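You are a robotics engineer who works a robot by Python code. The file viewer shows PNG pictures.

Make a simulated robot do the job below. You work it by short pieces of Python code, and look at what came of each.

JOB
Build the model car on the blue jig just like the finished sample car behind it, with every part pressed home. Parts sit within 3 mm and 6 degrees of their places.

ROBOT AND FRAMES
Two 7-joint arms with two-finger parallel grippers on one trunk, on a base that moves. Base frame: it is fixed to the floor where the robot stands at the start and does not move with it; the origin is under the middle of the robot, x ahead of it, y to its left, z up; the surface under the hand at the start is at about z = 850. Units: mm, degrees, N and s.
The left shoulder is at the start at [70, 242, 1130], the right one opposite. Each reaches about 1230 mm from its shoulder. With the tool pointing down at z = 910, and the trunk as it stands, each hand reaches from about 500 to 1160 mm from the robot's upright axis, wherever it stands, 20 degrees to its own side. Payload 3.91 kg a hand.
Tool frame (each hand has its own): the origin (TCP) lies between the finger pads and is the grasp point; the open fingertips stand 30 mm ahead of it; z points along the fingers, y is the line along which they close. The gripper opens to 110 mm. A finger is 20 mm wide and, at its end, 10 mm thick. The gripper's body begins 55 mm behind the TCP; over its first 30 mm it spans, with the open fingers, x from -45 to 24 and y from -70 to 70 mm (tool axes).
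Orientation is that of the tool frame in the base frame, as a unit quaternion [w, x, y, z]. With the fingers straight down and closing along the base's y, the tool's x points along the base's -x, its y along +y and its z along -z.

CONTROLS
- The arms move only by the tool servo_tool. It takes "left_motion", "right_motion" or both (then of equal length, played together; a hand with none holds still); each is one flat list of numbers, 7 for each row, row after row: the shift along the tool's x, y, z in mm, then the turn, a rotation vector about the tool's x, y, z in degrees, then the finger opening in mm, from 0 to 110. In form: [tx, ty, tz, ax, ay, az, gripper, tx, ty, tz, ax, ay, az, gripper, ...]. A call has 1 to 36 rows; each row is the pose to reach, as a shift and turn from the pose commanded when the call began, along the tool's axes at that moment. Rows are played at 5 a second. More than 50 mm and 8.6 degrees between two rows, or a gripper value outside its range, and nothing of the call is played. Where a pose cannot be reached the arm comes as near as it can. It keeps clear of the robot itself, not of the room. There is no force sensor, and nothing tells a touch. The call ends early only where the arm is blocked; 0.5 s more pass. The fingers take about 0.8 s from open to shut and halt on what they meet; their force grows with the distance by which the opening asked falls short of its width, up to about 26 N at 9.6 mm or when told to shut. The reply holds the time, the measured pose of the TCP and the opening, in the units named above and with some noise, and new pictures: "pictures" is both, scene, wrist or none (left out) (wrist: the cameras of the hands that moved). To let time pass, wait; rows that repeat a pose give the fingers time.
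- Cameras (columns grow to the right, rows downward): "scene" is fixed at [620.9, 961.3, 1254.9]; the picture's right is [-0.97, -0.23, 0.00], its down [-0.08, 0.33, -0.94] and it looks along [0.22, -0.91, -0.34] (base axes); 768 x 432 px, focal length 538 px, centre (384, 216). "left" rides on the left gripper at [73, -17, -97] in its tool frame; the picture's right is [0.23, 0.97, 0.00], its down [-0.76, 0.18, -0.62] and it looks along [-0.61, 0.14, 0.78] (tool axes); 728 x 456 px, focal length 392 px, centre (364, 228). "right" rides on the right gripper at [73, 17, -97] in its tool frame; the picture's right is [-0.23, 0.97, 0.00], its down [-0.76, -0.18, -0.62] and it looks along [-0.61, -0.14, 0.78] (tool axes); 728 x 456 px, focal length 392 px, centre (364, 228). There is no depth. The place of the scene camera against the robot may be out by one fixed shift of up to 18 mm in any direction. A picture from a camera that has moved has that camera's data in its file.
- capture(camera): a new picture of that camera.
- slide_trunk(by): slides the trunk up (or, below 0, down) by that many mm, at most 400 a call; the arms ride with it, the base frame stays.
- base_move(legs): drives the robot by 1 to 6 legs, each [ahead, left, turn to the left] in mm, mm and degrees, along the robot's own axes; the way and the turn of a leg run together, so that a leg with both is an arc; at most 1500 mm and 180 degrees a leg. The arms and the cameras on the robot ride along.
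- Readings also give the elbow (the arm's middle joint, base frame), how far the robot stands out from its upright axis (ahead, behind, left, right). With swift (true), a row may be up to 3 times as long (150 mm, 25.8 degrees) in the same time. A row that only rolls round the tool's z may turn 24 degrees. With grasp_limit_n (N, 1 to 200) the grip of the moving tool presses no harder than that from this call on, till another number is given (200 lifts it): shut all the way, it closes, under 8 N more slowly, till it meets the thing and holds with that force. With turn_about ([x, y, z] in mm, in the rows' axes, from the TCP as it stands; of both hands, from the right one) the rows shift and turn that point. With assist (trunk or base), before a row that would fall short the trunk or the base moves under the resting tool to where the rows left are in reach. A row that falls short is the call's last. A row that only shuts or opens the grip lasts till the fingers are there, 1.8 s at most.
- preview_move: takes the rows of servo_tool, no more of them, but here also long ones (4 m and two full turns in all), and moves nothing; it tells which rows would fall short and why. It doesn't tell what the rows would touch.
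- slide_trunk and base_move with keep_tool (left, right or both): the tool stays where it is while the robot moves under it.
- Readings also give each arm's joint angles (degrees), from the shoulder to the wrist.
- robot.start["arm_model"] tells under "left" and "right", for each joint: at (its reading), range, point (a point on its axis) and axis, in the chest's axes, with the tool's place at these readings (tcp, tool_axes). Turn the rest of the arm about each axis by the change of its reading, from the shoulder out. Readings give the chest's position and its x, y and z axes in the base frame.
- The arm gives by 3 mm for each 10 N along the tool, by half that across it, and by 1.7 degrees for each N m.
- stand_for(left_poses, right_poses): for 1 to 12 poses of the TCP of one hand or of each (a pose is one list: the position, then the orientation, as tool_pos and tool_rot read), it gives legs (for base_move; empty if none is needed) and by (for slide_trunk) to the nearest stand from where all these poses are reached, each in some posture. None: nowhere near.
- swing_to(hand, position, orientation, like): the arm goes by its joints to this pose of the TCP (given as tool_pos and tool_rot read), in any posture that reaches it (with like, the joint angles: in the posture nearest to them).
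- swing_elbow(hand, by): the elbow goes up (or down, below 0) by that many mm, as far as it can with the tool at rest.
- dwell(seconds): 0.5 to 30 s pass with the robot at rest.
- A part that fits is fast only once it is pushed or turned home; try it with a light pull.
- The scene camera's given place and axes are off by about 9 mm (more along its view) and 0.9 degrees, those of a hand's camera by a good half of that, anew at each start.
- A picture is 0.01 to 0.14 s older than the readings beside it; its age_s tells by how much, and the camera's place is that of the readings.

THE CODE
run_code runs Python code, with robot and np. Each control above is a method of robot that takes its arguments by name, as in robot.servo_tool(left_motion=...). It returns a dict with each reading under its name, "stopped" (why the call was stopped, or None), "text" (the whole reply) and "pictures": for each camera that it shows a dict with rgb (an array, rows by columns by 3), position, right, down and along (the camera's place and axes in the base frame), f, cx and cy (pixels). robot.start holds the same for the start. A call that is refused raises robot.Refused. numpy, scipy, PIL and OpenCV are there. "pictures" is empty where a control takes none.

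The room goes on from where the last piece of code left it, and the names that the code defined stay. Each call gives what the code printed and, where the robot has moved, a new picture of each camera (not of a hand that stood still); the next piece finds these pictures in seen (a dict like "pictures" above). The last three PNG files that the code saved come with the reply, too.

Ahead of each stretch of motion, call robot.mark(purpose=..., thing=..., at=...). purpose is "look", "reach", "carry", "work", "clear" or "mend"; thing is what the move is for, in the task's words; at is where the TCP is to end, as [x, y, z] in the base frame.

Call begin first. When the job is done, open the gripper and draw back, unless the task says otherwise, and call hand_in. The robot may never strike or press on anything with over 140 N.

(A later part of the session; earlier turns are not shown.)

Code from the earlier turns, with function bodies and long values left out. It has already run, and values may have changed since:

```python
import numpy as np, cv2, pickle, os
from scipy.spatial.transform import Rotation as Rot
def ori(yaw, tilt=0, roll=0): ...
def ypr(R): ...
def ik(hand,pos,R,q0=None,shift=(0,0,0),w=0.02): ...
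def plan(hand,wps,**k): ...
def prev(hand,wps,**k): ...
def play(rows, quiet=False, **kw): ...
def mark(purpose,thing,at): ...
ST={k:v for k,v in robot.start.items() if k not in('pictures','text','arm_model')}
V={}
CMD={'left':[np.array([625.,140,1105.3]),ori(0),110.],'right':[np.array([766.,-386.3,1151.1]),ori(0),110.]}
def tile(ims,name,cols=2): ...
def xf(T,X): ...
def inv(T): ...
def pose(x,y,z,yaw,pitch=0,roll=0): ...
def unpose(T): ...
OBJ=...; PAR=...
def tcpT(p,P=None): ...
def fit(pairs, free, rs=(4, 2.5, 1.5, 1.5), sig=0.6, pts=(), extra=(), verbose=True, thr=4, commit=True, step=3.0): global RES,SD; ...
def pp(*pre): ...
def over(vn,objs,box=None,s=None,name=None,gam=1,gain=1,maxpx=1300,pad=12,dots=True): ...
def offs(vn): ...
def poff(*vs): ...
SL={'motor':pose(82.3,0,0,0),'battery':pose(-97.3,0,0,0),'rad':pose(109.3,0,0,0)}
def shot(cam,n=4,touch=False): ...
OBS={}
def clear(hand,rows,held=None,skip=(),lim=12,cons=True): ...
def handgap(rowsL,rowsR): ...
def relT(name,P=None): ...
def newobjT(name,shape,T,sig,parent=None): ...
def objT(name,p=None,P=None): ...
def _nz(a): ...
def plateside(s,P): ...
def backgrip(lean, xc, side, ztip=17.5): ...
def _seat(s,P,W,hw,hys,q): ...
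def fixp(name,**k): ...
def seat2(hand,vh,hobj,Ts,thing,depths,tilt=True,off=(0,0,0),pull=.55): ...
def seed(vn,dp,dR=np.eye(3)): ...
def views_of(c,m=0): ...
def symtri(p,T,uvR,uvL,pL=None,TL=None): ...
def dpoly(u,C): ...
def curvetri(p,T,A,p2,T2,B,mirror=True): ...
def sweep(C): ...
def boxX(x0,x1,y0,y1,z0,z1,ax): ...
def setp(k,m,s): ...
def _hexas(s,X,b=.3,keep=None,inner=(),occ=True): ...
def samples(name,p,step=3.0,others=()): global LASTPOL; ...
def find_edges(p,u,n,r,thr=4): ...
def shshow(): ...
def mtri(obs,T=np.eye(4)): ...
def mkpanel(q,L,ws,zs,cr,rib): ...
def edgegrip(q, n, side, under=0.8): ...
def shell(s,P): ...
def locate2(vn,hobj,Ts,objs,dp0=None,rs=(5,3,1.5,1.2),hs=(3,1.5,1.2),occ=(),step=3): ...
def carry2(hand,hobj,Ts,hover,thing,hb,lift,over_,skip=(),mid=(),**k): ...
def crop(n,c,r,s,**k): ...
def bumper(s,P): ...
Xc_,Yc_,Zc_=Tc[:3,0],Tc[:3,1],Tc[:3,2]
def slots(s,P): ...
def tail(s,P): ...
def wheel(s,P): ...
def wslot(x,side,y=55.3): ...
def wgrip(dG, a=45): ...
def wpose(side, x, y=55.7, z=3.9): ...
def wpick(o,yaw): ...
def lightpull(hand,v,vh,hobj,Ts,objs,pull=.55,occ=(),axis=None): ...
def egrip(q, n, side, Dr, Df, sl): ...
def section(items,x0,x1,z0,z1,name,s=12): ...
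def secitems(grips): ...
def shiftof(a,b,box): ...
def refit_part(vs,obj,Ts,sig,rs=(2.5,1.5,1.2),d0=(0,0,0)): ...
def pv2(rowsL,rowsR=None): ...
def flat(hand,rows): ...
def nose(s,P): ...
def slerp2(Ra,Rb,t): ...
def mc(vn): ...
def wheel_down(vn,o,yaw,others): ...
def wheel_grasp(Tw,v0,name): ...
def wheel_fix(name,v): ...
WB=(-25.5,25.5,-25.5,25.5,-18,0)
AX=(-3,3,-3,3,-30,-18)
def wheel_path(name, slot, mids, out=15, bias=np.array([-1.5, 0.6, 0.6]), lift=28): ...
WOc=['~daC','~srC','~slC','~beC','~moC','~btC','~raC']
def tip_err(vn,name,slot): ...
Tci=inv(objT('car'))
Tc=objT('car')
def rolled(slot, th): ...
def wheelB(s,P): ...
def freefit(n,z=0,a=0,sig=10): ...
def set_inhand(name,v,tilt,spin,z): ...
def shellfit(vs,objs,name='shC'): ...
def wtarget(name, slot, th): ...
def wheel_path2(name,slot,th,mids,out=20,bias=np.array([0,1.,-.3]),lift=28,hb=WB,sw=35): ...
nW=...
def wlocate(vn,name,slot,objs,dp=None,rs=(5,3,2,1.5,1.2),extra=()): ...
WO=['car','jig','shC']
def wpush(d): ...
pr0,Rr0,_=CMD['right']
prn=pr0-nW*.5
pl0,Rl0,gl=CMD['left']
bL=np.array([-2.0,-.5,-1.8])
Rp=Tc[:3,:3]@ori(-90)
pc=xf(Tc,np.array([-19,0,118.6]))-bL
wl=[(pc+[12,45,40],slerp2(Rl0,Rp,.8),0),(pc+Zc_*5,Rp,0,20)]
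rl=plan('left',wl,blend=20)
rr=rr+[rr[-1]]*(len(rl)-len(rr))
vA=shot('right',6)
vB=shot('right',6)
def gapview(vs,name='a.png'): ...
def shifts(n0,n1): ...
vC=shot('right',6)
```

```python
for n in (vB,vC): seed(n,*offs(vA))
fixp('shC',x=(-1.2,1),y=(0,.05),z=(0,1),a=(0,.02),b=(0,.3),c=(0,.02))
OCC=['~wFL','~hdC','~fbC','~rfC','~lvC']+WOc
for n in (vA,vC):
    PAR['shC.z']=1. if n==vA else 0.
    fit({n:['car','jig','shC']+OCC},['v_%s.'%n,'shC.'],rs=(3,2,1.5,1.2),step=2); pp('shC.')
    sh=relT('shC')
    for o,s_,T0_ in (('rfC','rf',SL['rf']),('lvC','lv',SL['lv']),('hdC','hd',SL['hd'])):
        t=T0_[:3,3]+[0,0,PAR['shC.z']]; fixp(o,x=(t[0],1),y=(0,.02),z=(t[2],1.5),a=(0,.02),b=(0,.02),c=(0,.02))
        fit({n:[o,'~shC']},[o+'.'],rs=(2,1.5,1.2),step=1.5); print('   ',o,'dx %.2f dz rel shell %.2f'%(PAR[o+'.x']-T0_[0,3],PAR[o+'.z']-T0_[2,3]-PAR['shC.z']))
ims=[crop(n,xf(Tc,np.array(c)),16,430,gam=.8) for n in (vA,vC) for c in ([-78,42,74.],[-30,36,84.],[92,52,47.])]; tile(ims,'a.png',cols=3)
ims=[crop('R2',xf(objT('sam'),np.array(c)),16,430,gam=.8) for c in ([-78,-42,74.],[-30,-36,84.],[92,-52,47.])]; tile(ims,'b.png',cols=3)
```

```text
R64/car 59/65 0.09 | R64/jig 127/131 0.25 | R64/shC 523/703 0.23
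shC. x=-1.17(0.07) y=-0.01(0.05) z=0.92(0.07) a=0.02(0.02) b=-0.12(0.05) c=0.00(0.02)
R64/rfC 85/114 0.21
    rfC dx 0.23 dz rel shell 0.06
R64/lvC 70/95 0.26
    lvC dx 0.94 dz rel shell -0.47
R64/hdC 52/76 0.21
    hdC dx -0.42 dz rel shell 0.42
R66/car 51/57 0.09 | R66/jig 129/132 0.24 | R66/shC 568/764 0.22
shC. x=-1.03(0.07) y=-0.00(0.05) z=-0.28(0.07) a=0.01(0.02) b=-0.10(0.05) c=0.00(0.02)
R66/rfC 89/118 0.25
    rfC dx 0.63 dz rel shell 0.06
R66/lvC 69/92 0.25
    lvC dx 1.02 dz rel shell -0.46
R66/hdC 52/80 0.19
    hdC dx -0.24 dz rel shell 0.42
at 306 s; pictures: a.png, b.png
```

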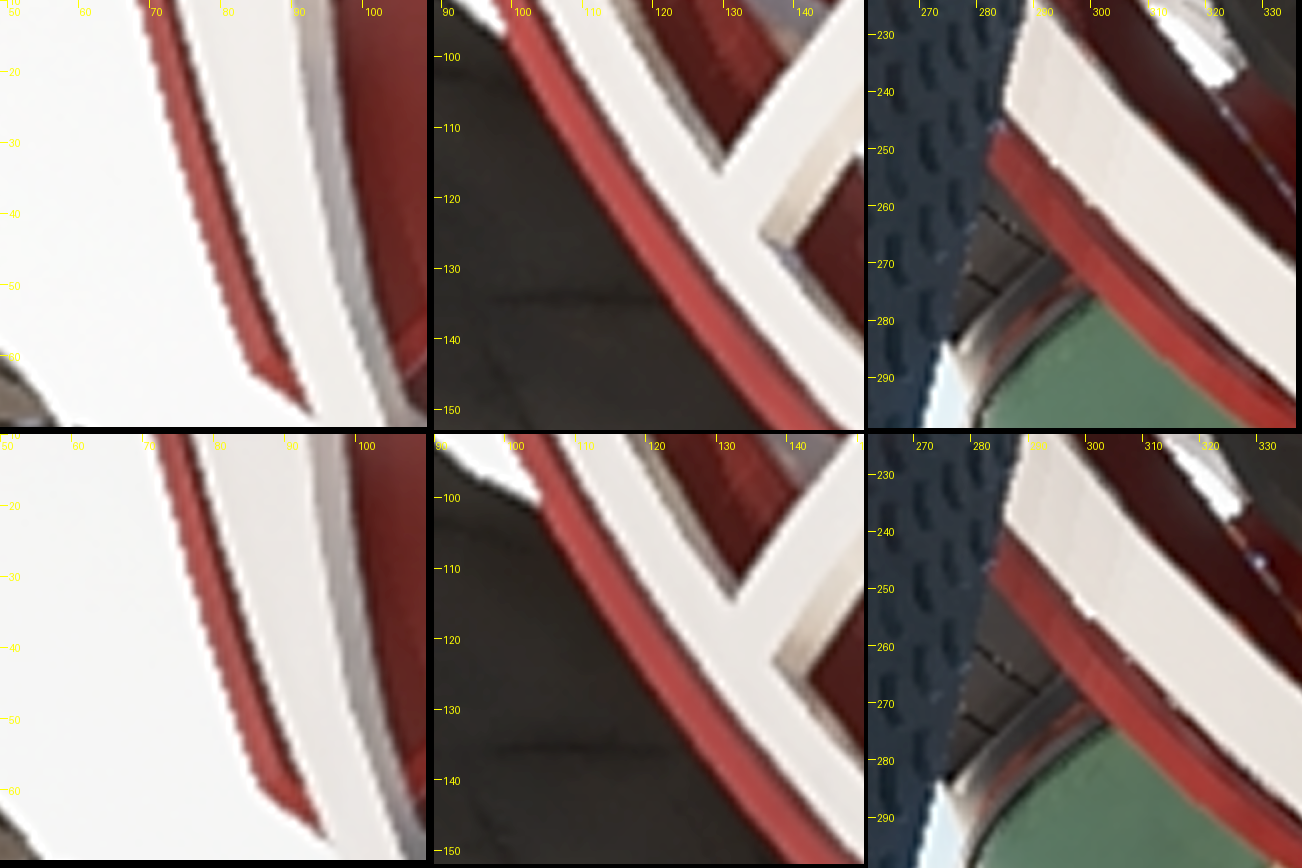

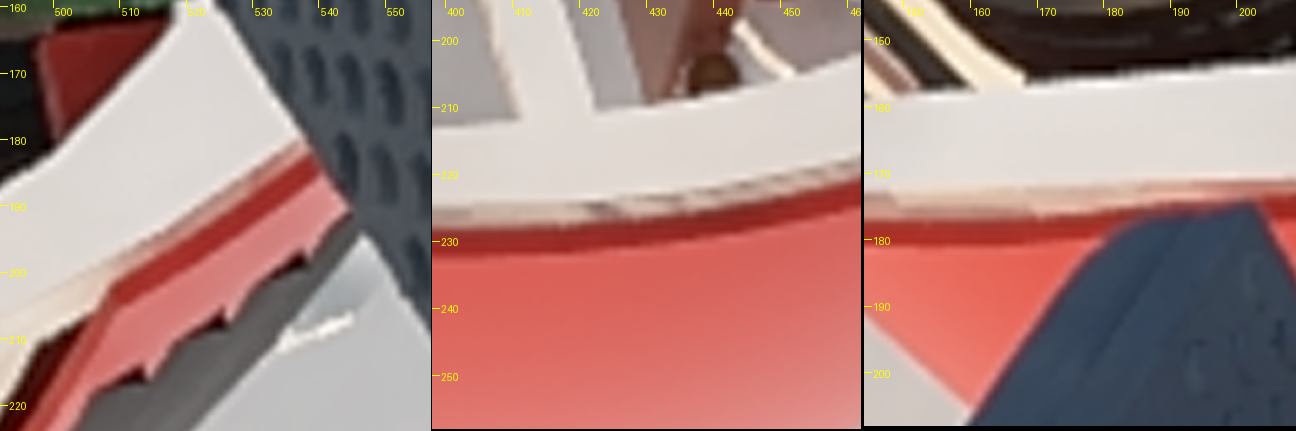

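```python
import inspect
for h in CMD: print(h,np.round(CMD[h][0],1),np.round(ypr(CMD[h][1]),1),CMD[h][2])
print({k:(np.round(v,1) if not isinstance(v,(str,dict,type(None))) else v) for k,v in ST.items() if k not in('pictures','text')})
print(np.round(Tc,3)); print(list(OBJ.keys())); print(list(V.keys())[-12:])
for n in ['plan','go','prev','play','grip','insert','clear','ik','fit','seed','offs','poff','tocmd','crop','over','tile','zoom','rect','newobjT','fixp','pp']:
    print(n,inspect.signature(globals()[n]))
print(OBS.keys() if hasattr(OBS,'keys') else OBS)
print(WO,WOc,WB,AX)
s=robot.capture(camera='scene'); from PIL import Image
Image.fromarray(s['pictures']['scene']['rgb']).resize((1536,864),Image.LANCZOS).save('a.png')
r=robot.capture(camera='right'); Image.fromarray(r['pictures']['right']['rgb']).resize((1456,912),Image.LANCZOS).save('b.png')
```

```text
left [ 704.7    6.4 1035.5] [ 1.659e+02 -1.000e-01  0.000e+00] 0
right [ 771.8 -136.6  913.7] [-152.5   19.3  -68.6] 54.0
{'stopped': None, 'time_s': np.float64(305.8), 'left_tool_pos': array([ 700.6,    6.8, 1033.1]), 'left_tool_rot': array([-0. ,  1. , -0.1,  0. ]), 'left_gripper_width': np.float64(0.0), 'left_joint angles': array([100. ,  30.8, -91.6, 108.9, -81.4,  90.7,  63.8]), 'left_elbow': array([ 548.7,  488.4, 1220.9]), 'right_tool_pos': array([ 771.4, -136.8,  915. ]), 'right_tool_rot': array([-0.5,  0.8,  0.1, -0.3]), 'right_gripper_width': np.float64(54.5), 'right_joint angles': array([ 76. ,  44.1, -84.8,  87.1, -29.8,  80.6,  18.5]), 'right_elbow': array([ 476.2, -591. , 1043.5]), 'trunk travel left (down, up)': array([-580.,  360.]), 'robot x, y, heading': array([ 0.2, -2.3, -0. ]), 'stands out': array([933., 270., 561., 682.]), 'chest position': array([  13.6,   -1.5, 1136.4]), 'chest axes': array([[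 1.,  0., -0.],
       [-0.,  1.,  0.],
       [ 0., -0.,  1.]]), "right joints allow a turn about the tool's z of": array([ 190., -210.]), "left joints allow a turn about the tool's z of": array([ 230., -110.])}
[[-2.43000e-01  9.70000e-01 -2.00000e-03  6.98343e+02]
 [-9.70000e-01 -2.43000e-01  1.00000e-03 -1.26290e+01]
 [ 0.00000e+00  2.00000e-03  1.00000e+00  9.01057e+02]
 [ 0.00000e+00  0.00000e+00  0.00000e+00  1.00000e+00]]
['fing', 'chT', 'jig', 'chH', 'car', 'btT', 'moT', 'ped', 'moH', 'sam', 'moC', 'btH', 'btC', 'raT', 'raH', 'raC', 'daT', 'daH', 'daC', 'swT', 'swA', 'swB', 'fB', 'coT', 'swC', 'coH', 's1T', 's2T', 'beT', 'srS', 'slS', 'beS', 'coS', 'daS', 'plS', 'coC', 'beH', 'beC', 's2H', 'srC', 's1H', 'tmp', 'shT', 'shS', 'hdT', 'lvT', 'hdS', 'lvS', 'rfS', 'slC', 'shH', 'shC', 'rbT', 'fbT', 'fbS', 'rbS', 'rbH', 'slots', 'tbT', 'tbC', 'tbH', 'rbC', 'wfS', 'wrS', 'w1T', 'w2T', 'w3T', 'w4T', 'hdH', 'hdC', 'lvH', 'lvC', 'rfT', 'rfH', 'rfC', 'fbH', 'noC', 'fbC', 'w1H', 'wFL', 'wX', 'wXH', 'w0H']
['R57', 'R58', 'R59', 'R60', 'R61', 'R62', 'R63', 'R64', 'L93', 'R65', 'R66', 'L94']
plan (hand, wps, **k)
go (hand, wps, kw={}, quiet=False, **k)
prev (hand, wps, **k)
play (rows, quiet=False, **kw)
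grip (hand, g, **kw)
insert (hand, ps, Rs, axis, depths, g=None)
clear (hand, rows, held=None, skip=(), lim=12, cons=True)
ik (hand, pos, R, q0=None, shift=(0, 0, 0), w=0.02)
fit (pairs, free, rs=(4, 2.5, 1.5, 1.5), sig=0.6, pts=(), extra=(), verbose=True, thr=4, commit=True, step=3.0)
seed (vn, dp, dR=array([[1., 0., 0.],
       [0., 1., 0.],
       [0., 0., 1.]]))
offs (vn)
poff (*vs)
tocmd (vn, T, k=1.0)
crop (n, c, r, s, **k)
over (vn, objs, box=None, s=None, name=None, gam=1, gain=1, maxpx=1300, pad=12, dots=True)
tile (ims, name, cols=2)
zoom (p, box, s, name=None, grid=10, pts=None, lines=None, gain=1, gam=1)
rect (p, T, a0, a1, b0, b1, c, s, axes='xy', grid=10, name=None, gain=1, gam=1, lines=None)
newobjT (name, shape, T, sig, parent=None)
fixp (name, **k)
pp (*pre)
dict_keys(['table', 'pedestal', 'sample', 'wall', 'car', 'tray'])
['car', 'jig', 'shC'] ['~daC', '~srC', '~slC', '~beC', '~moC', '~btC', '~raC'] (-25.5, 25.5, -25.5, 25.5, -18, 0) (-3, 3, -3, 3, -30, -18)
at 306 s; pictures: a.png, b.png
```

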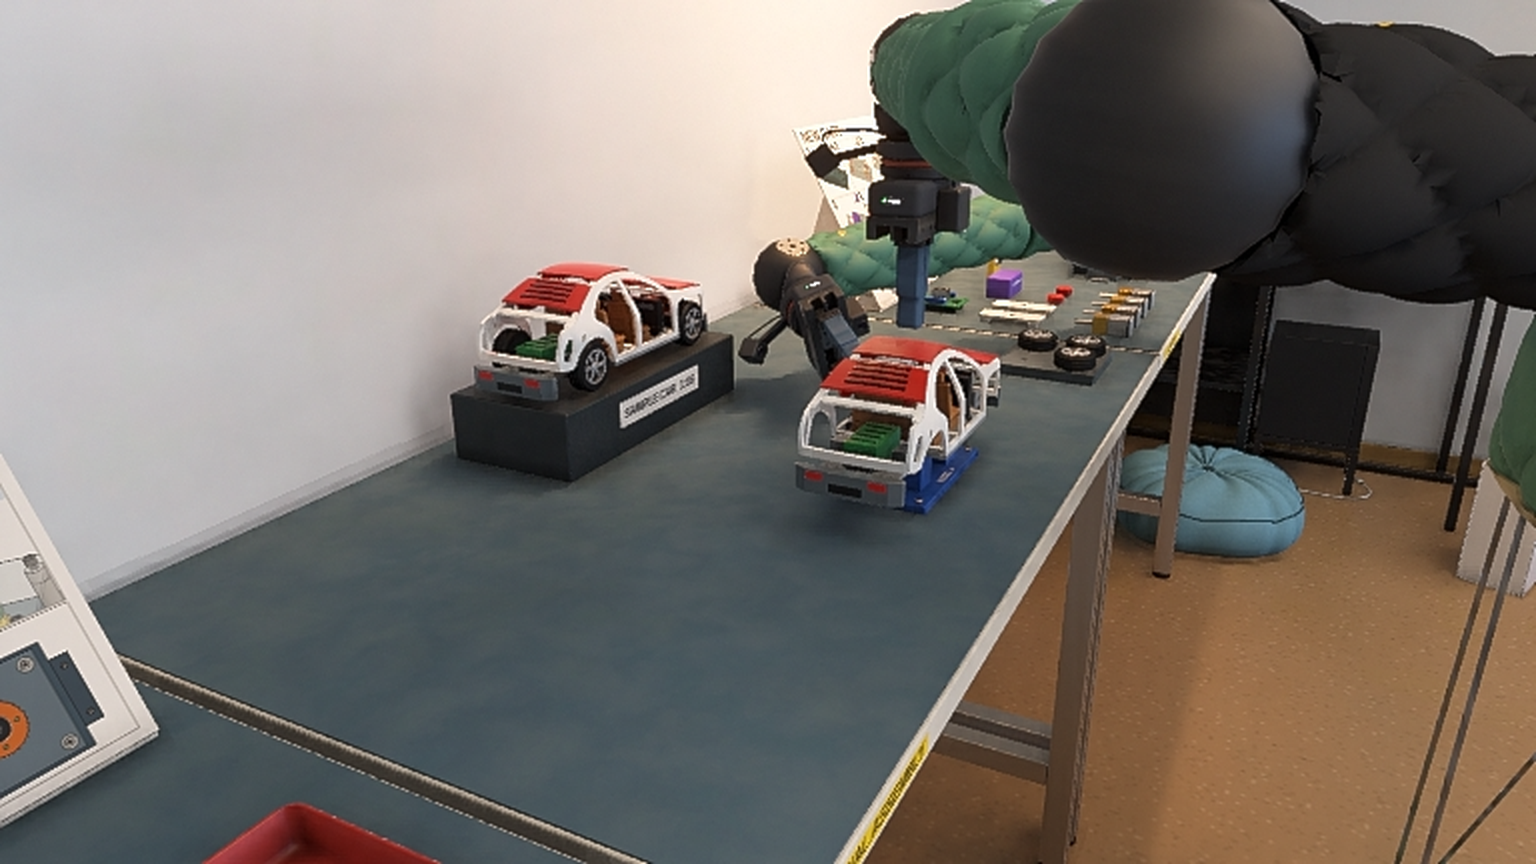

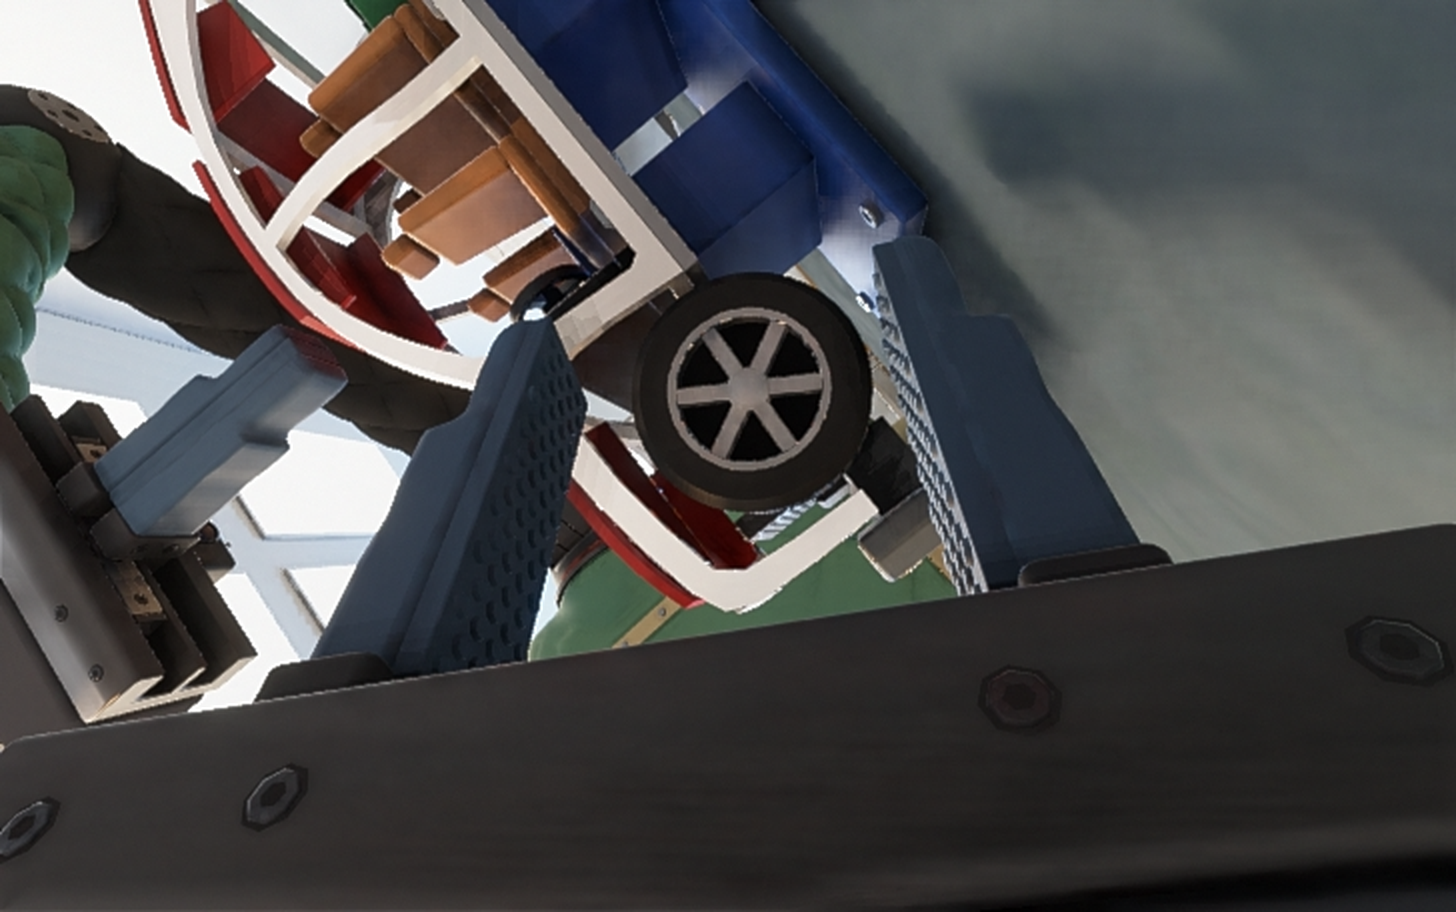

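```python
for o in ['moC','btC','raC','daC','swC','coC','beC','srC','slC','shC','hdC','lvC','rfC','fbC','rbC','wFL']:
    print(o,OBJ[o].get('parent'),np.round(unpose(relT(o)),2))
print({k:np.round(unpose(v),2) for k,v in SL.items()})
print([k for k in V if k.startswith('R') and k[1:].isdigit() and int(k[1:])>=44])
for k in V:
    if k.startswith('R') and k[1:].isdigit() and int(k[1:])>=44:
        print(k,np.round(xf(Tci,tcpT(V[k])[:3,3]),0),np.round(ypr(tcpT(V[k])[:3,:3]),0))
```

```text
moC car [82.57  0.    0.    0.    0.    0.  ]
btC car [-96.44   0.     0.     0.     0.     0.  ]
raC car [109.82   0.     0.     0.     0.     0.  ]
daC car [46.3  0.   0.2  0.   0.   0. ]
swC daC [-16.   23.9  29.5   0.   90.    0. ]
coC car [21.5  0.   0.   0.   0.   0. ]
beC car [-36.33  -0.3    0.    -0.2    0.1    0.  ]
srC car [ 11.35 -23.6    0.     0.     0.     0.  ]
slC car [11.61 23.77  0.   -0.28  0.    0.  ]
shC car [-1.03 -0.   -0.28  0.01 -0.1   0.  ]
hdC car [92.11  0.   34.99  0.    0.    0.  ]
lvC car [-85.24  -0.    50.07   0.    -0.    -0.  ]
rfC car [-29.73  -0.    71.34   0.     0.    -0.  ]
fbC car [ 1.2777e+02  0.0000e+00 -1.4160e+01 -1.4000e-01  1.0000e-02 -1.0000e-02]
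rbC car [-144.7    0.   -14.6  180.     0.     0. ]
wFL car [ 90.56  54.49   4.72  -0.59  -3.09 -90.07]
{'motor': array([82.57,  0.  ,  0.  ,  0.  ,  0.  ,  0.  ]), 'battery': array([-96.44,   0.  ,   0.  , 180.  ,   0.  ,   0.  ]), 'rad': array([109.82,   0.  ,   0.  ,   0.  ,   0.  ,   0.  ]), 'dash': array([46.53,  0.  ,  0.  ,  0.  ,  0.  ,  0.  ]), 'steer': array([30.52, 24.42, 29.66,  0.  , 90.  ,  0.  ]), 'console': array([ 21.55,   0.  ,   0.  , 180.  ,   0.  ,   0.  ]), 'seatR': array([ 11.35, -23.96,   0.  ,   0.  ,   0.  ,   0.  ]), 'seatL': array([11.35, 23.96,  0.  ,  0.  ,  0.  ,  0.  ]), 'bench': array([-35.45,   0.  ,   0.  ,   0.  ,   0.  ,   0.  ]), 'shell': array([-1.7,  0. ,  0. ,  0. ,  0. ,  0. ]), 'rb': array([-144.55,    0.  ,  -14.85,  180.  ,    0.  ,    0.  ]), 'fb': array([127.45,   0.  , -14.85,   0.  ,   0.  ,   0.  ]), 'wFL': array([ 90.05,  55.7 ,   4.7 ,   0.  ,   0.  , -90.  ]), 'wRL': array([-93.55,  55.7 ,   4.7 ,   0.  ,   0.  , -90.  ]), 'wFR': array([ 90.05, -55.7 ,   4.7 , 180.  ,   0.  , -90.  ]), 'wRR': array([-93.55, -55.7 ,   4.7 , 180.  ,   0.  , -90.  ]), 'hd': array([92.35,  0.  , 34.85,  0.  ,  0.  ,  0.  ]), 'lv': array([-86.26,   0.  ,  50.8 ,   0.  ,   0.  ,   0.  ]), 'rf': array([-30.36,   0.  ,  71.55,   0.  ,   0.  ,   0.  ])}
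['R44', 'R45', 'R46', 'R47', 'R48', 'R49', 'R50', 'R51', 'R52', 'R53', 'R54', 'R55', 'R56', 'R57', 'R58', 'R59', 'R60', 'R61', 'R62', 'R63', 'R64', 'R65', 'R66']
R44 [-156.    0.   20.] [-104.   -0.   -1.]
R45 [-156.    0.   20.] [-104.    1.   -1.]
R46 [373.  97.  71.] [-135.  -45.   -0.]
R47 [404. -21.  72.] [-135.  -45.   -0.]
R48 [402. -17.   0.] [-134.  -45.    0.]
R49 [402. -17.   1.] [-134.  -45.    0.]
R50 [88. 99. 17.] [166.  45.   0.]
R51 [91. 87. 19.] [165.  45.   1.]
R52 [91. 84. 19.] [165.  45.   1.]
R53 [93. 94. 19.] [166.  45.   0.]
R54 [ 84.  88. -18.] [165.  38.   1.]
R55 [ 84.  87. -17.] [166.  38.   0.]
R56 [251.  39. -14.] [165. -52.  -1.]
R57 [251.  39. -14.] [165. -52.  -1.]
R58 [251.  98. -13.] [166.  45.  -0.]
R59 [252.  96. -13.] [153.  43.  18.]
R60 [105. 100.  11.] [-153.   20.  -69.]
R61 [102.  89.  12.] [-152.   20.  -69.]
R62 [103.  79.  12.] [-153.   19.  -68.]
R63 [103.  79.  12.] [-153.   20.  -69.]
R64 [103. 101.  12.] [-153.   19.  -68.]
R65 [104. 101.  12.] [-153.   19.  -69.]
R66 [103. 101.  13.] [-153.   19.  -68.]
at 306 s; pictures: none, as the robot has not moved
```

```python
import copy
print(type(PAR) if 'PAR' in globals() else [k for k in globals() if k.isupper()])
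print({k:v for k,v in OBJ['srC'].items() if k!='shape' and not hasattr(v,'shape') and not isinstance(v,(list,dict))})
ims=[over(n,['car','jig','shC','slC','srC','beC','moC','btC','raC','daC','coC'],box=(0,0,728,340),s=2) for n in ['R50','R60']]
print(type(ims[0]))
tile(ims,'a.png',cols=1)
```

```text
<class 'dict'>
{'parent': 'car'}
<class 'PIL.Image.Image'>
at 306 s; pictures: a.png
```

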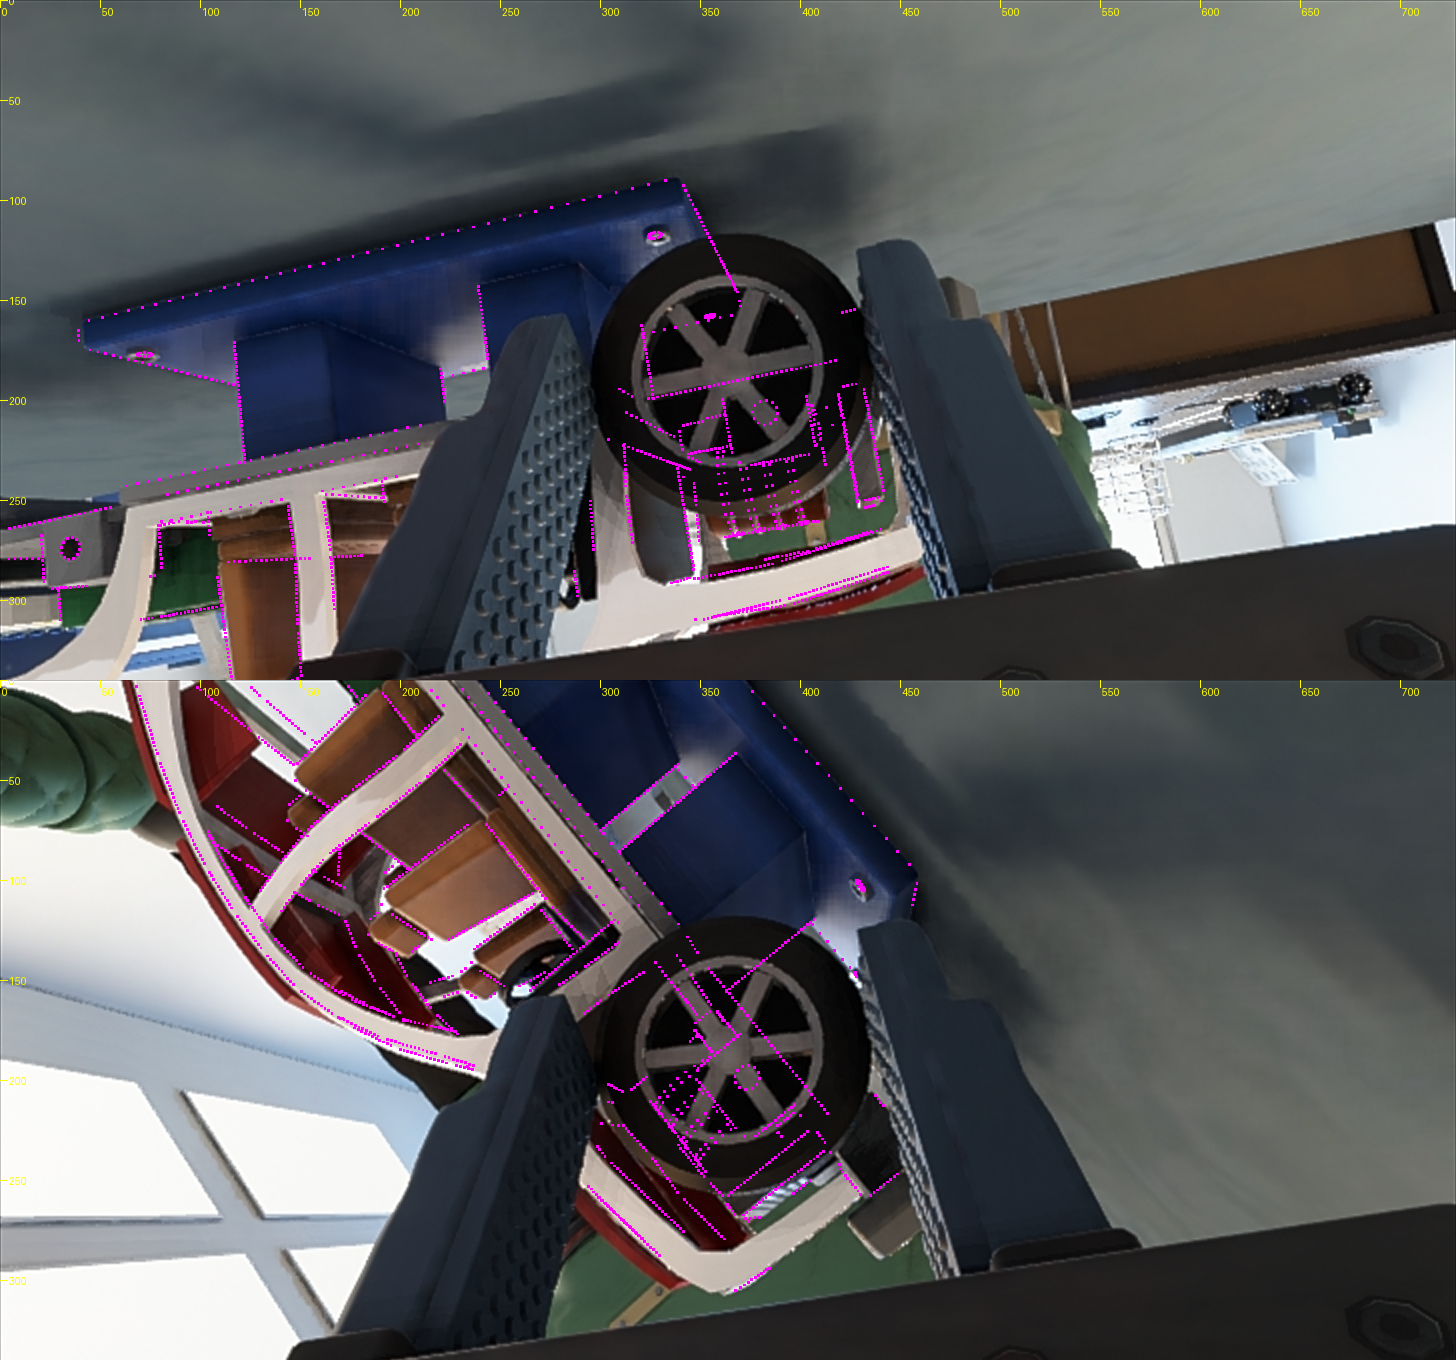

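```python
print([ (k,PAR[k]) for k in PAR if k.startswith('slC.')])
P0=copy.deepcopy(PAR)
allo=['car','jig','shC','slC','srC','beC','moC','btC','raC','daC','coC','rfC','lvC','hdC','fbC']
def zcheck(vs,o,occ=()):
    T=relT(o); u=unpose(T)
    keep={k:copy.deepcopy(PAR[k]) for k in PAR if k.startswith(o+'.')}
    newT=T.copy()
    newobjT('tz',OBJ[o]['shape'] if 'shape' in OBJ[o] else None,T,(1,.3,2,.02,.02,.02),'car')
    fit({v:['tz']+['~'+x for x in allo if x!=o]+list(occ) for v in vs},['tz.'],rs=(2.5,1.5,1.2),step=1.5,verbose=True)
    print(o,np.round(relT('tz')[:3,3]-T[:3,3],2))
print(OBJ['slC'].keys())
```

```text
[('slC.x', np.float64(11.609456413637899)), ('slC.y', np.float64(23.767290902704485)), ('slC.z', 0), ('slC.a', np.float64(-0.280067775619265)), ('slC.b', 0), ('slC.c', 0)]
dict_keys(['shape', 'parent'])
at 306 s; pictures: none, as the robot has not moved
```

```python
for o,vs in [('slC',['R64','R66']),('srC',['R64','R66']),('beC',['R64','R66']),('beC',['R53']),('btC',['R53']),('btC',['R50']),('moC',['R53']),('moC',['R54','R55']),('raC',['R53']),('raC',['R54','R55']),('daC',['R53'])]:
    try: zcheck(vs,o,occ=['~wFL'] if 'R66' in vs else [])
    except Exception as e: print(o,e)
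ims=[over(n,['car','jig','shC','slC','srC','beC','moC','btC','raC','daC','coC'],box=(0,100,728,400),s=2) for n in ['R53','R55']]
tile(ims,'a.png',cols=1)
```

```text
R64/tz 141/153 0.26 | R66/tz 147/154 0.27
slC [-0.  -0.7  0.5]
R64/tz 48/52 0.14 | R66/tz 47/52 0.12
srC [ 1.05 -0.01 -1.63]
R64/tz 93/98 0.32 | R66/tz 95/99 0.33
beC [ 0.43 -0.69  0.32]
R53/tz 77/83 0.12
beC [ 1.08  0.02 -0.41]
R53/tz 39/40 0.22
btC [ 0.51 -0.04  0.39]
R50/tz 40/42 0.14
btC [ 0.37 -0.04  0.7 ]
R53/tz 159/182 0.21
moC [ 0.21 -0.16  0.2 ]
R54/tz 32/34 0.52 | R55/tz 20/39 0.35
moC [-0.07 -0.05 -0.01]
R53/tz 88/88 0.24
raC [-0.14  0.    0.04]
R54/tz 27/27 0.32 | R55/tz 20/21 0.28
raC [ 0.24  0.04 -0.33]
R53/tz 49/49 0.11
daC [ 0.13 -0.   -0.54]
at 306 s; pictures: a.png
```

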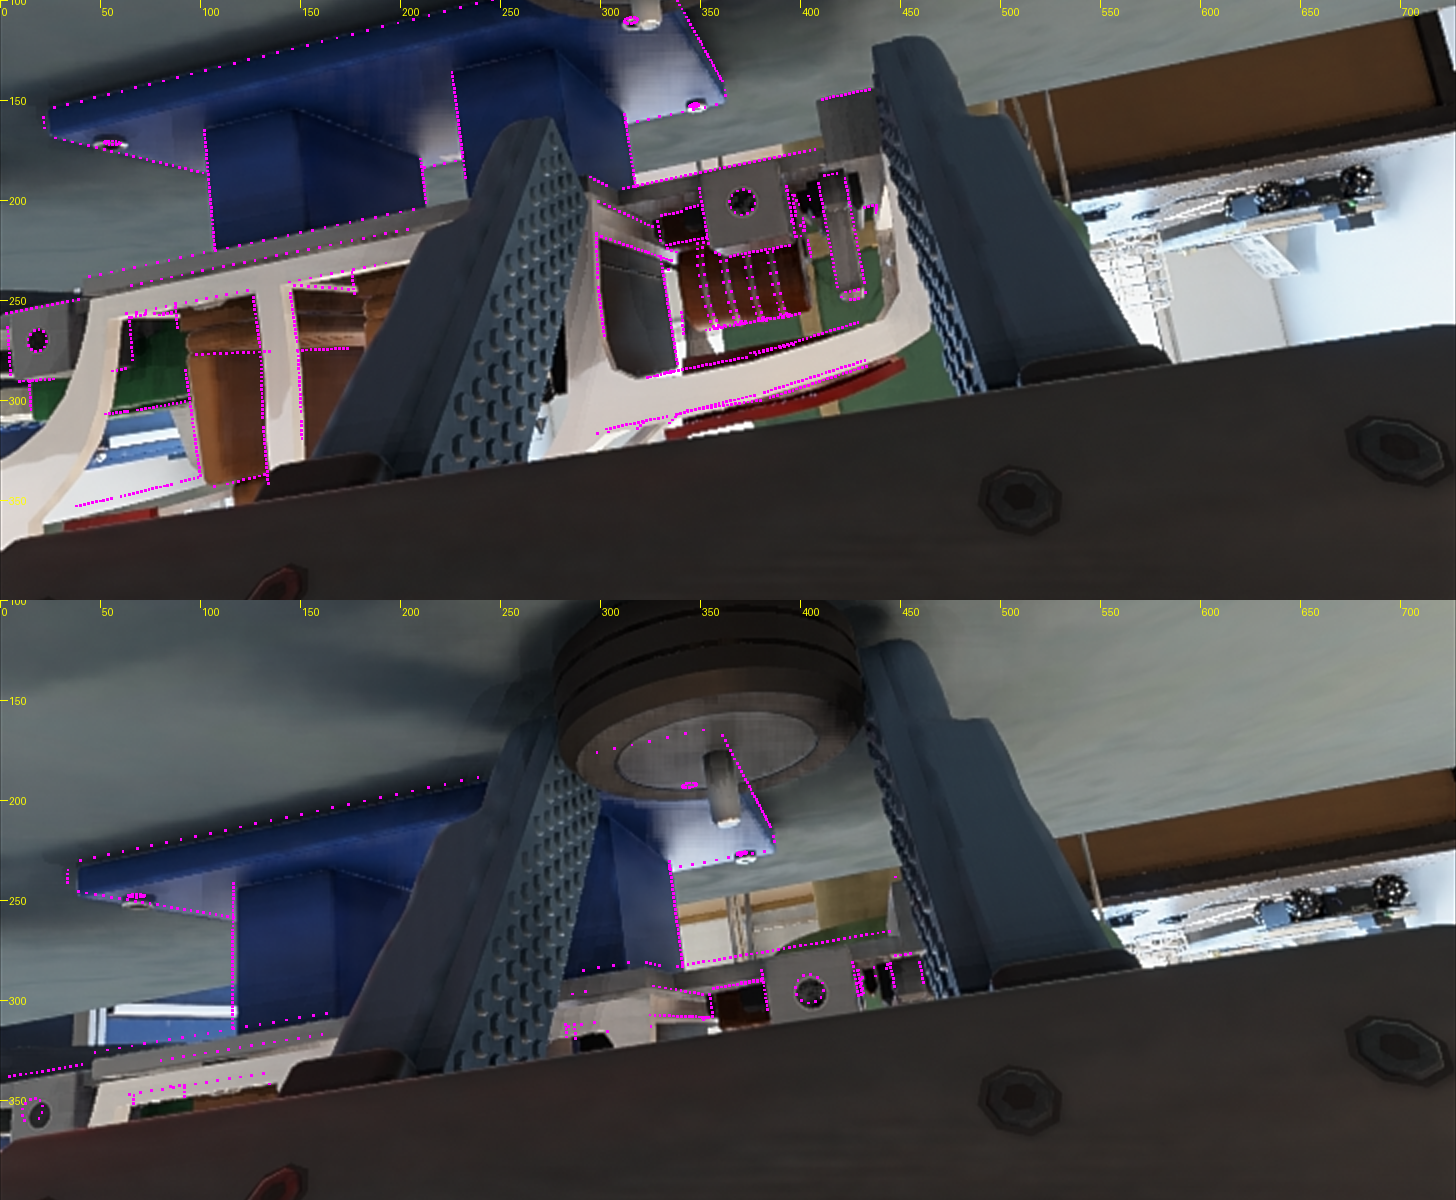

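```python
PAR.update({k:v for k,v in P0.items()})
GW=wgrip(3.0)
Tw2=wpick('w2T',-134); Th=Tw2@GW; print(np.round(Th[:3,3],1),np.round(ypr(Th[:3,:3]),1))
bT=np.array([-1.5,.6,.4])
p0,R0_,g0=CMD['right']; Rh=Th[:3,:3]; ph=Th[:3,3]+[0,0,32]-bT
cw=lambda *a: xf(Tc,np.array(a,float))
wR=[(cw(175,103,38),slerp2(R0_,Rh,.2),56),(cw(300,45,60),slerp2(R0_,Rh,.7),58),(ph,Rh,58)]
print(prev('right',wR,blend=25)); rR=plan('right',wR,blend=25); print(len(rR)); clear('right',rR[1:],lim=25,cons=False)
# left: lift and draw back behind the car, opening on the way
pl,Rl,gl=CMD['left']
for yaw,pit in [(-104,-20),(-104,20),(-115,-20),(-115,20)]:
    R=ori(yaw,pit); print(yaw,pit,np.round(Tc[:3,:3].T@R[:,2],2),np.round(Tc[:3,:3].T@R@np.array([-.61,.14,.78]),2),np.round(Tc[:3,:3].T@R@np.array([73,-17,-97.])))
```

```text
[ 523.3 -383.8  904.8] [-134.2  -45.     0. ]
(13, 'every row is in reach')
13
clearance (12 rows): {('fingers', 'car'): (12.3, 0)}
-104 -20 [-0.34 -0.   -0.94] [ 0.31  0.14 -0.94] [-35. -17. 116.]
-104 20 [ 0.34 -0.   -0.94] [ 0.84  0.14 -0.52] [-102.  -17.   66.]
-115 -20 [-0.34  0.06 -0.94] [ 0.33  0.08 -0.94] [-38. -10. 116.]
-115 20 [ 0.34 -0.07 -0.94] [ 0.85 -0.02 -0.52] [-103.    3.   66.]
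at 306 s; pictures: scene
```

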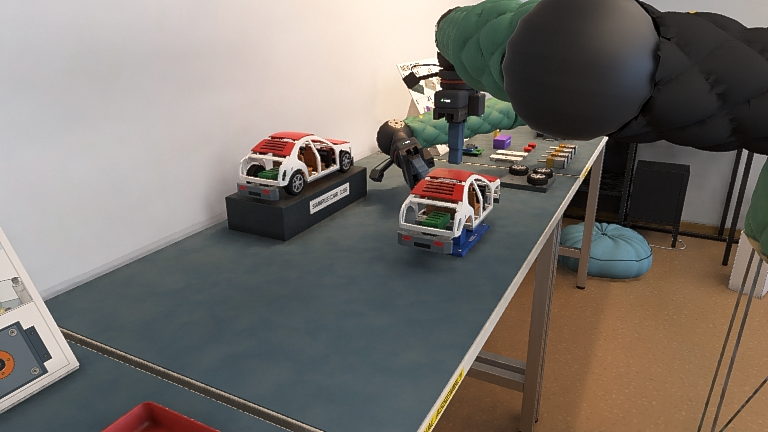

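```python
RL=ori(-115,22); pLp=cw(-255,0,105)
wL=[(pl+[0,12,24],slerp2(Rl,RL,.08),10),(cw(-150,0,150),slerp2(Rl,RL,.6),80),(pLp,RL,110)]
print(prev('left',wL,blend=20)); rL=plan('left',wL,blend=20); print(len(rL)); clear('left',rL[1:],lim=25,cons=False)
print(ik('left',pLp,RL))
n=max(len(rL),len(rR)); rL2=rL+[rL[-1]]*(n-len(rL)); rR2=rR+[rR[-1]]*(n-len(rR)); print(min(handgap(rL2,rR2)))
for r in rL: print(np.round(xf(Tci,r[0])),round(r[2]),end=' ')
```

```text
(12, 'every row is in reach')
12
clearance (11 rows): {}
(array([ 97.32799211,  52.9505393 , -94.20548232, 101.89247309,
       -65.1275689 ,  81.93356309, 112.46043634]), np.float64(0.00432092704281514), array([[  72.84263   ,  155.72218   , 1137.10325   ],
       [  72.80629444,  242.42231976, 1137.1245993 ],
       [ 169.68109838,  371.87627294, 1149.56272961],
       [ 425.46527765,  651.82401719, 1179.57545897],
       [ 558.53384165,  556.03732092, 1184.36036275],
       [ 782.19029386,  300.70940176, 1188.30633035],
       [ 773.46066081,  282.08350621, 1137.29048512]]))
140.1
[-26.   0. 147.] 6 [-43.  -1. 157.] 18 [-65.  -1. 156.] 30 [-86.  -1. 155.] 42 [-107.   -0.  153.] 54 [-127.   -0.  152.] 67 [-150.   -0.  148.] 79 [-171.    0.  141.] 86 [-195.    0.  131.] 93 [-219.    0.  120.] 100 [-243.    0.  110.] 107 [-255.   -0.  105.] 110
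at 306 s; pictures: scene
```

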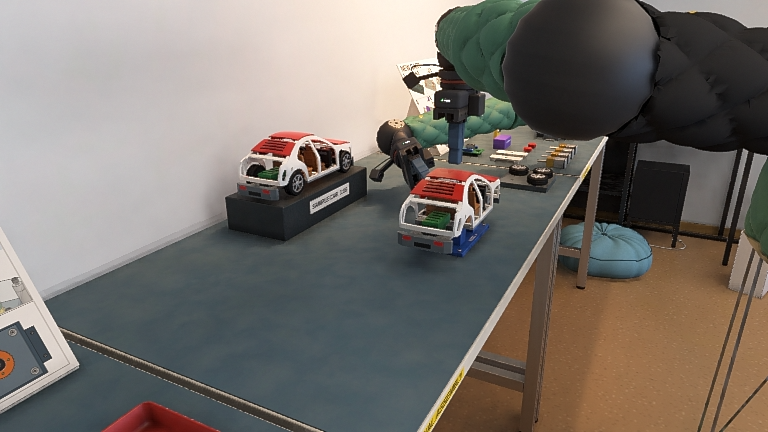

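```python
mark('reach','wheel',ph)
r=play({'left':rL2,'right':rR2})
vh2=shot('right',6); vLb=shot('left',6); print(vh2,vLb)
seed(vh2,mc(vh2)[0]+[0,0,0],Rot.from_rotvec(mc(vh2)[1],degrees=True).as_matrix())
im1=over(vh2,['w2T','w3T','w4T'],box=(0,0,728,400),s=1.8)
im2=over(vLb,['car','shC','wFL','btC','rbC'],box=(150,50,600,350),s=2.9)
tile([im1,im2],'a.png',cols=1)
```

```text
left at [ 758.8  235.4 1006.7] ypr [-115.25   21.49   -0.12] w 109.9 | meas-cmd [-1.25  0.58  0.7 ] [ 0.51 -0.12 -0.29] q [97.2, 52.9, -93.7, 101.9, -65.6, 82.4, 112.5]
right at [ 524.4 -382.6  938.1] ypr [-1.3428e+02 -4.4880e+01  4.0000e-02] w 57.4 | meas-cmd [-0.45  1.8   1.72] [-0.11  0.06 -0.08] q [73.7, 98.3, -83.4, 140.0, -92.2, 37.0, -5.4]
R67 L95
at 309 s; pictures: scene, right, left, a.png
```

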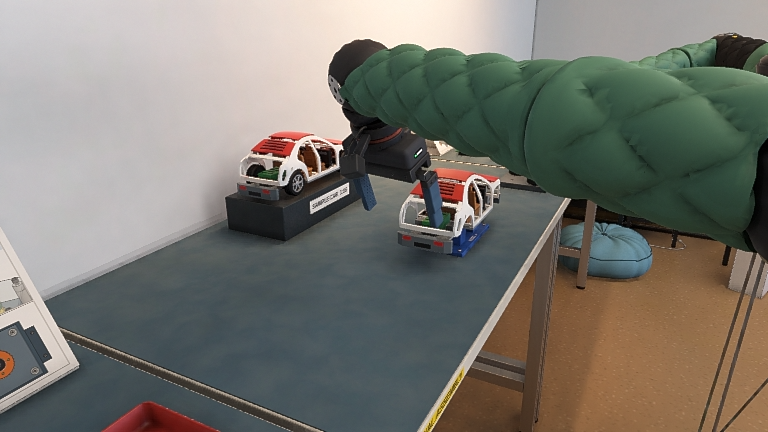

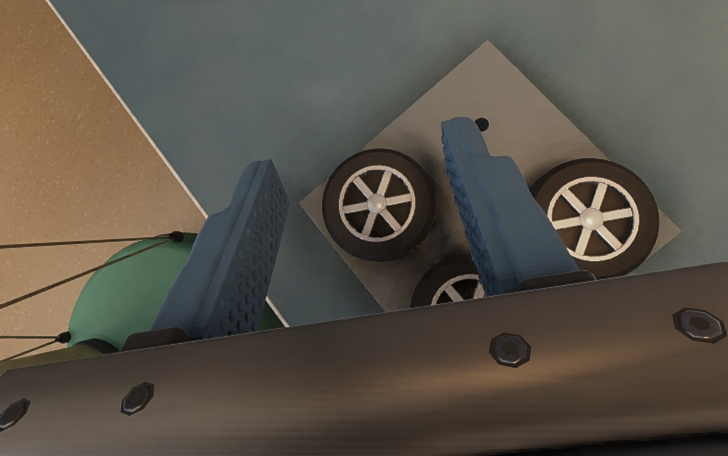

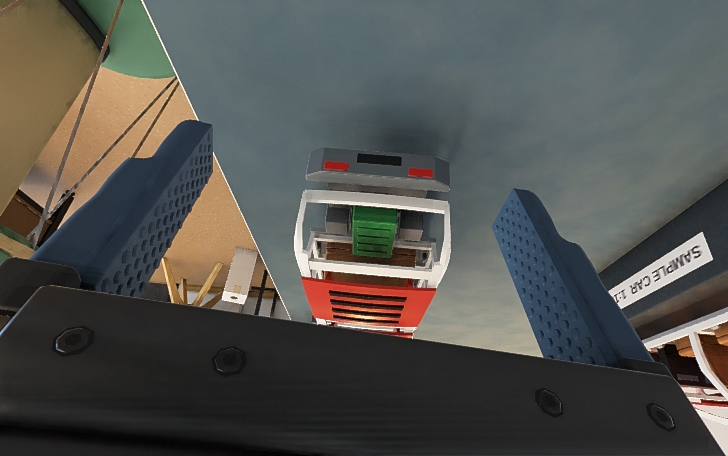

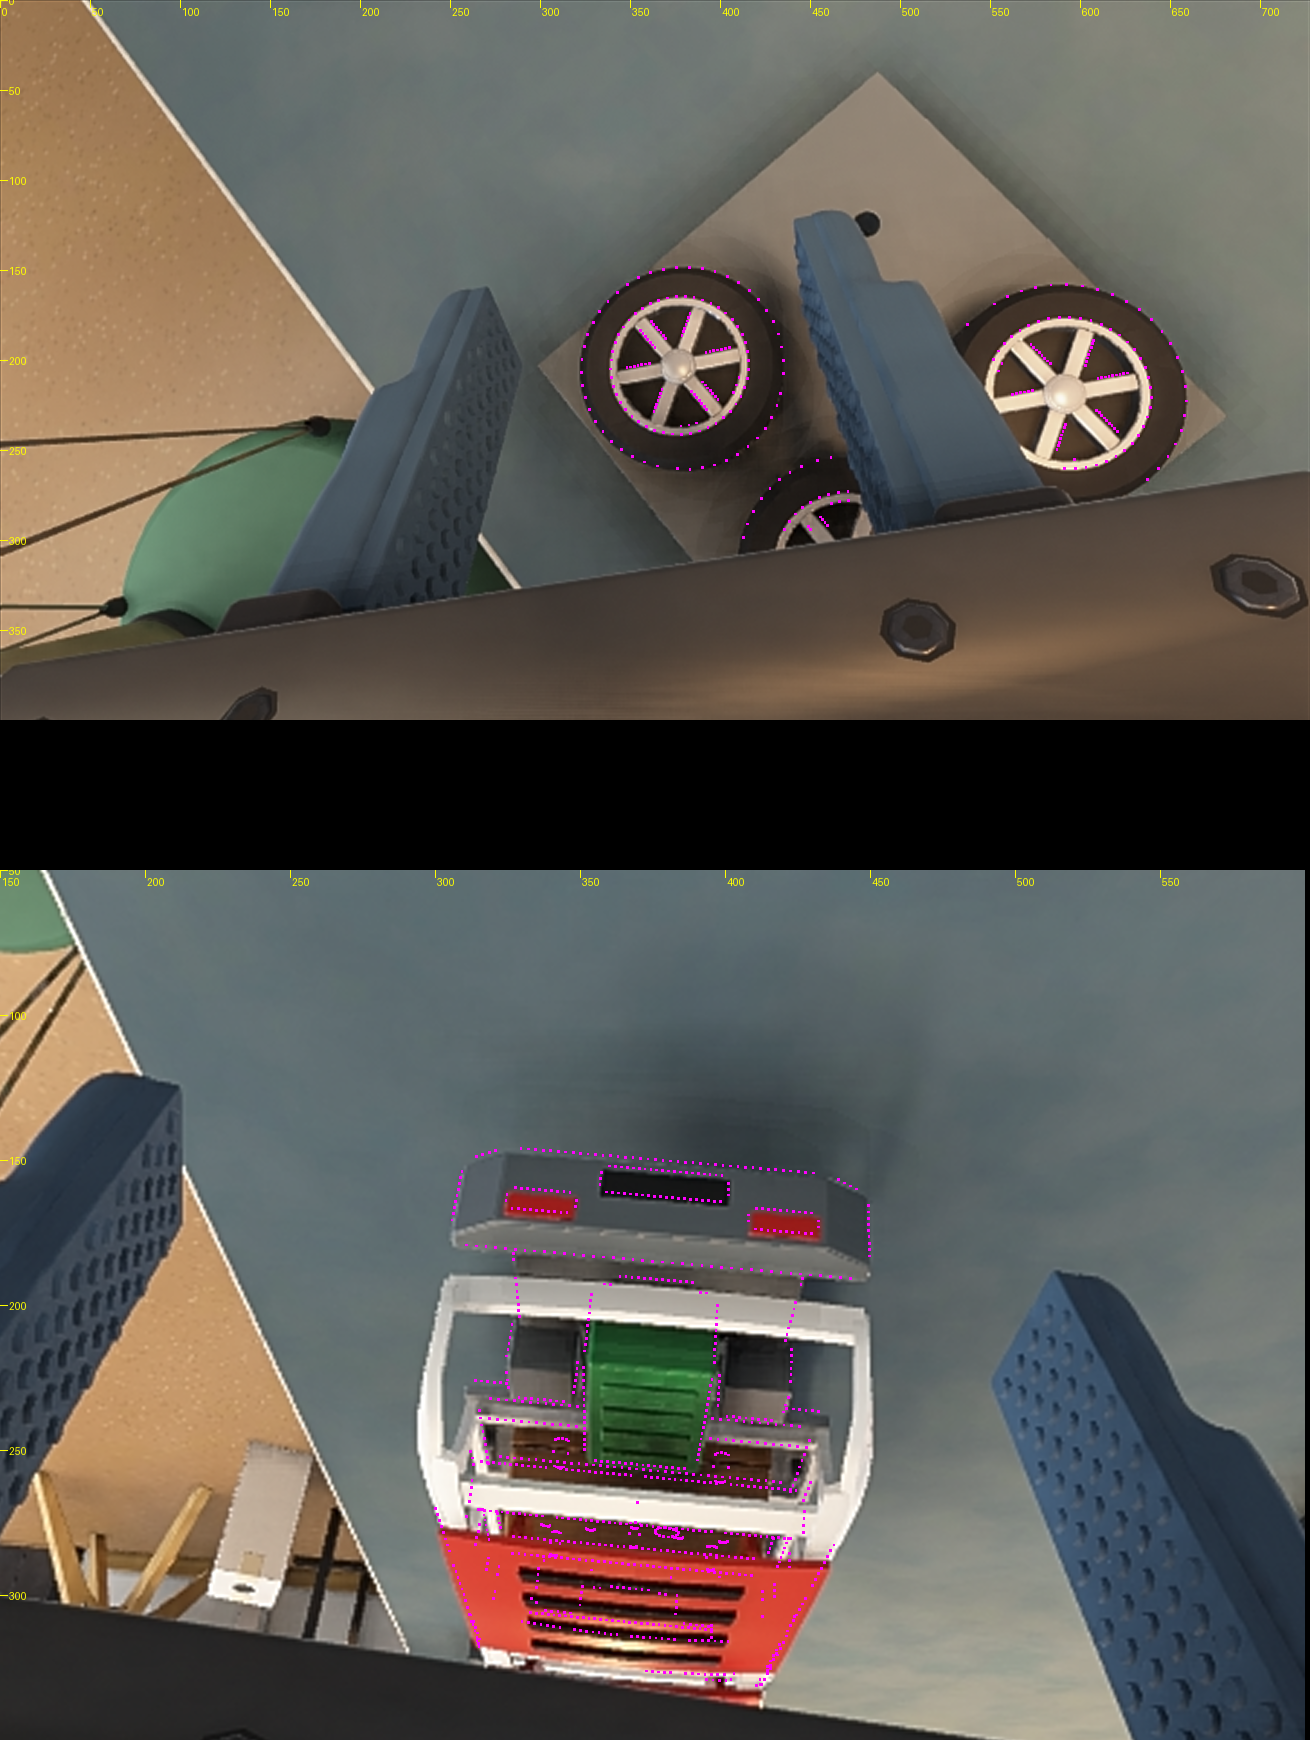

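```python
print([ (o,OBJ[o].get('fat')) for o in ['w2T','w3T','w4T']])
fit({vh2:['w2T','w3T','w4T']},['v_'+vh2+'.'],rs=(4,2.5,1.5,1.2),step=1.5); poff(vh2)
print('pad corner in wheel frame',np.round(xf(inv(Tw2)@tcpT(V[vh2]),np.array([-10,0,30.])),2),'rot',np.round(unpose(inv(Tw2)@tcpT(V[vh2])@inv(GW))[3:],2))
# for comparison: the first pick
for n in ['R47','R48','R49']:
    T=wpick('w1T',-134); print(n,np.round(xf(inv(T)@tcpT(V[n]),np.array([-10,0,30.])),2), np.round(offs(n)[0],2))
print('w1H',np.round(xf(inv(relT('w1H')),np.array([-10,0,30.])),2))
```

```text
[('w2T', 0), ('w3T', 0), ('w4T', 0)]
R67/w2T 176/178 0.22 | R67/w3T 126/126 0.41 | R67/w4T 26/29 0.40
R67 true-cmd [-0.55  0.88  1.36] [-0.05  0.05 -0.03]
pad corner in wheel frame [ 0.49  0.83 29.95] rot [-0.03 -0.   -0.07]
R47 [-2.55 -2.55 65.  ] [-2.02  0.38  1.08]
R48 [ 0.35  0.55 -6.4 ] [-1.38  0.64  0.4 ]
R49 [-0.16  0.39 -5.55] [-1.83  0.9   1.27]
w1H [ 0.22 -0.4  -4.4 ]
at 309 s; pictures: none, as the robot has not moved
```

```python
for o in ['w0H','wXH','w1H']: print(o,np.round(xf(inv(relT(o)),np.array([-10,0,30.])),2))
for n in ['R48','R49','R50','R51']:
    T=freefit(n,z=1.5); print(n,np.round(T[:3,3],2),'depth',round(5+T[2,3],2),np.round(unpose(T)[3:],2))
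for n in ['R59','R60']:
    T=freefit(n,z=0); print(n,np.round(T[:3,3],2),'depth',round(5+T[2,3],2),np.round(unpose(T)[3:],2))
T=freefit(vh2,z=-35); print(vh2,np.round(T[:3,3],2),'depth',round(5+T[2,3],2),np.round(unpose(T)[3:],2))
```

```text
w0H [ 0.07  0.4  -7.25]
wXH [-14.19  -3.45 -16.87]
w1H [ 0.22 -0.4  -4.4 ]
R48 [-0.17 -0.91  2.35] depth 7.35 [0.09 0.21 1.49]
R49 [-0.05 -0.63  2.29] depth 7.29 [0.22 0.19 1.64]
R50 [-0.05 -0.45  2.34] depth 7.34 [0.35 0.03 0.56]
R51 [-0.07 -0.43  2.26] depth 7.26 [0.32 0.12 0.58]
R59 [-0.14  0.42 -0.69] depth 4.31 [-4.56  0.84  0.37]
R60 [-0.08  0.27 -0.26] depth 4.74 [-4.5   1.06 -0.15]
R67 [ -0.31  -1.05 -34.2 ] depth -29.2 [-0.06  0.11  0.82]
at 309 s; pictures: none, as the robot has not moved
```

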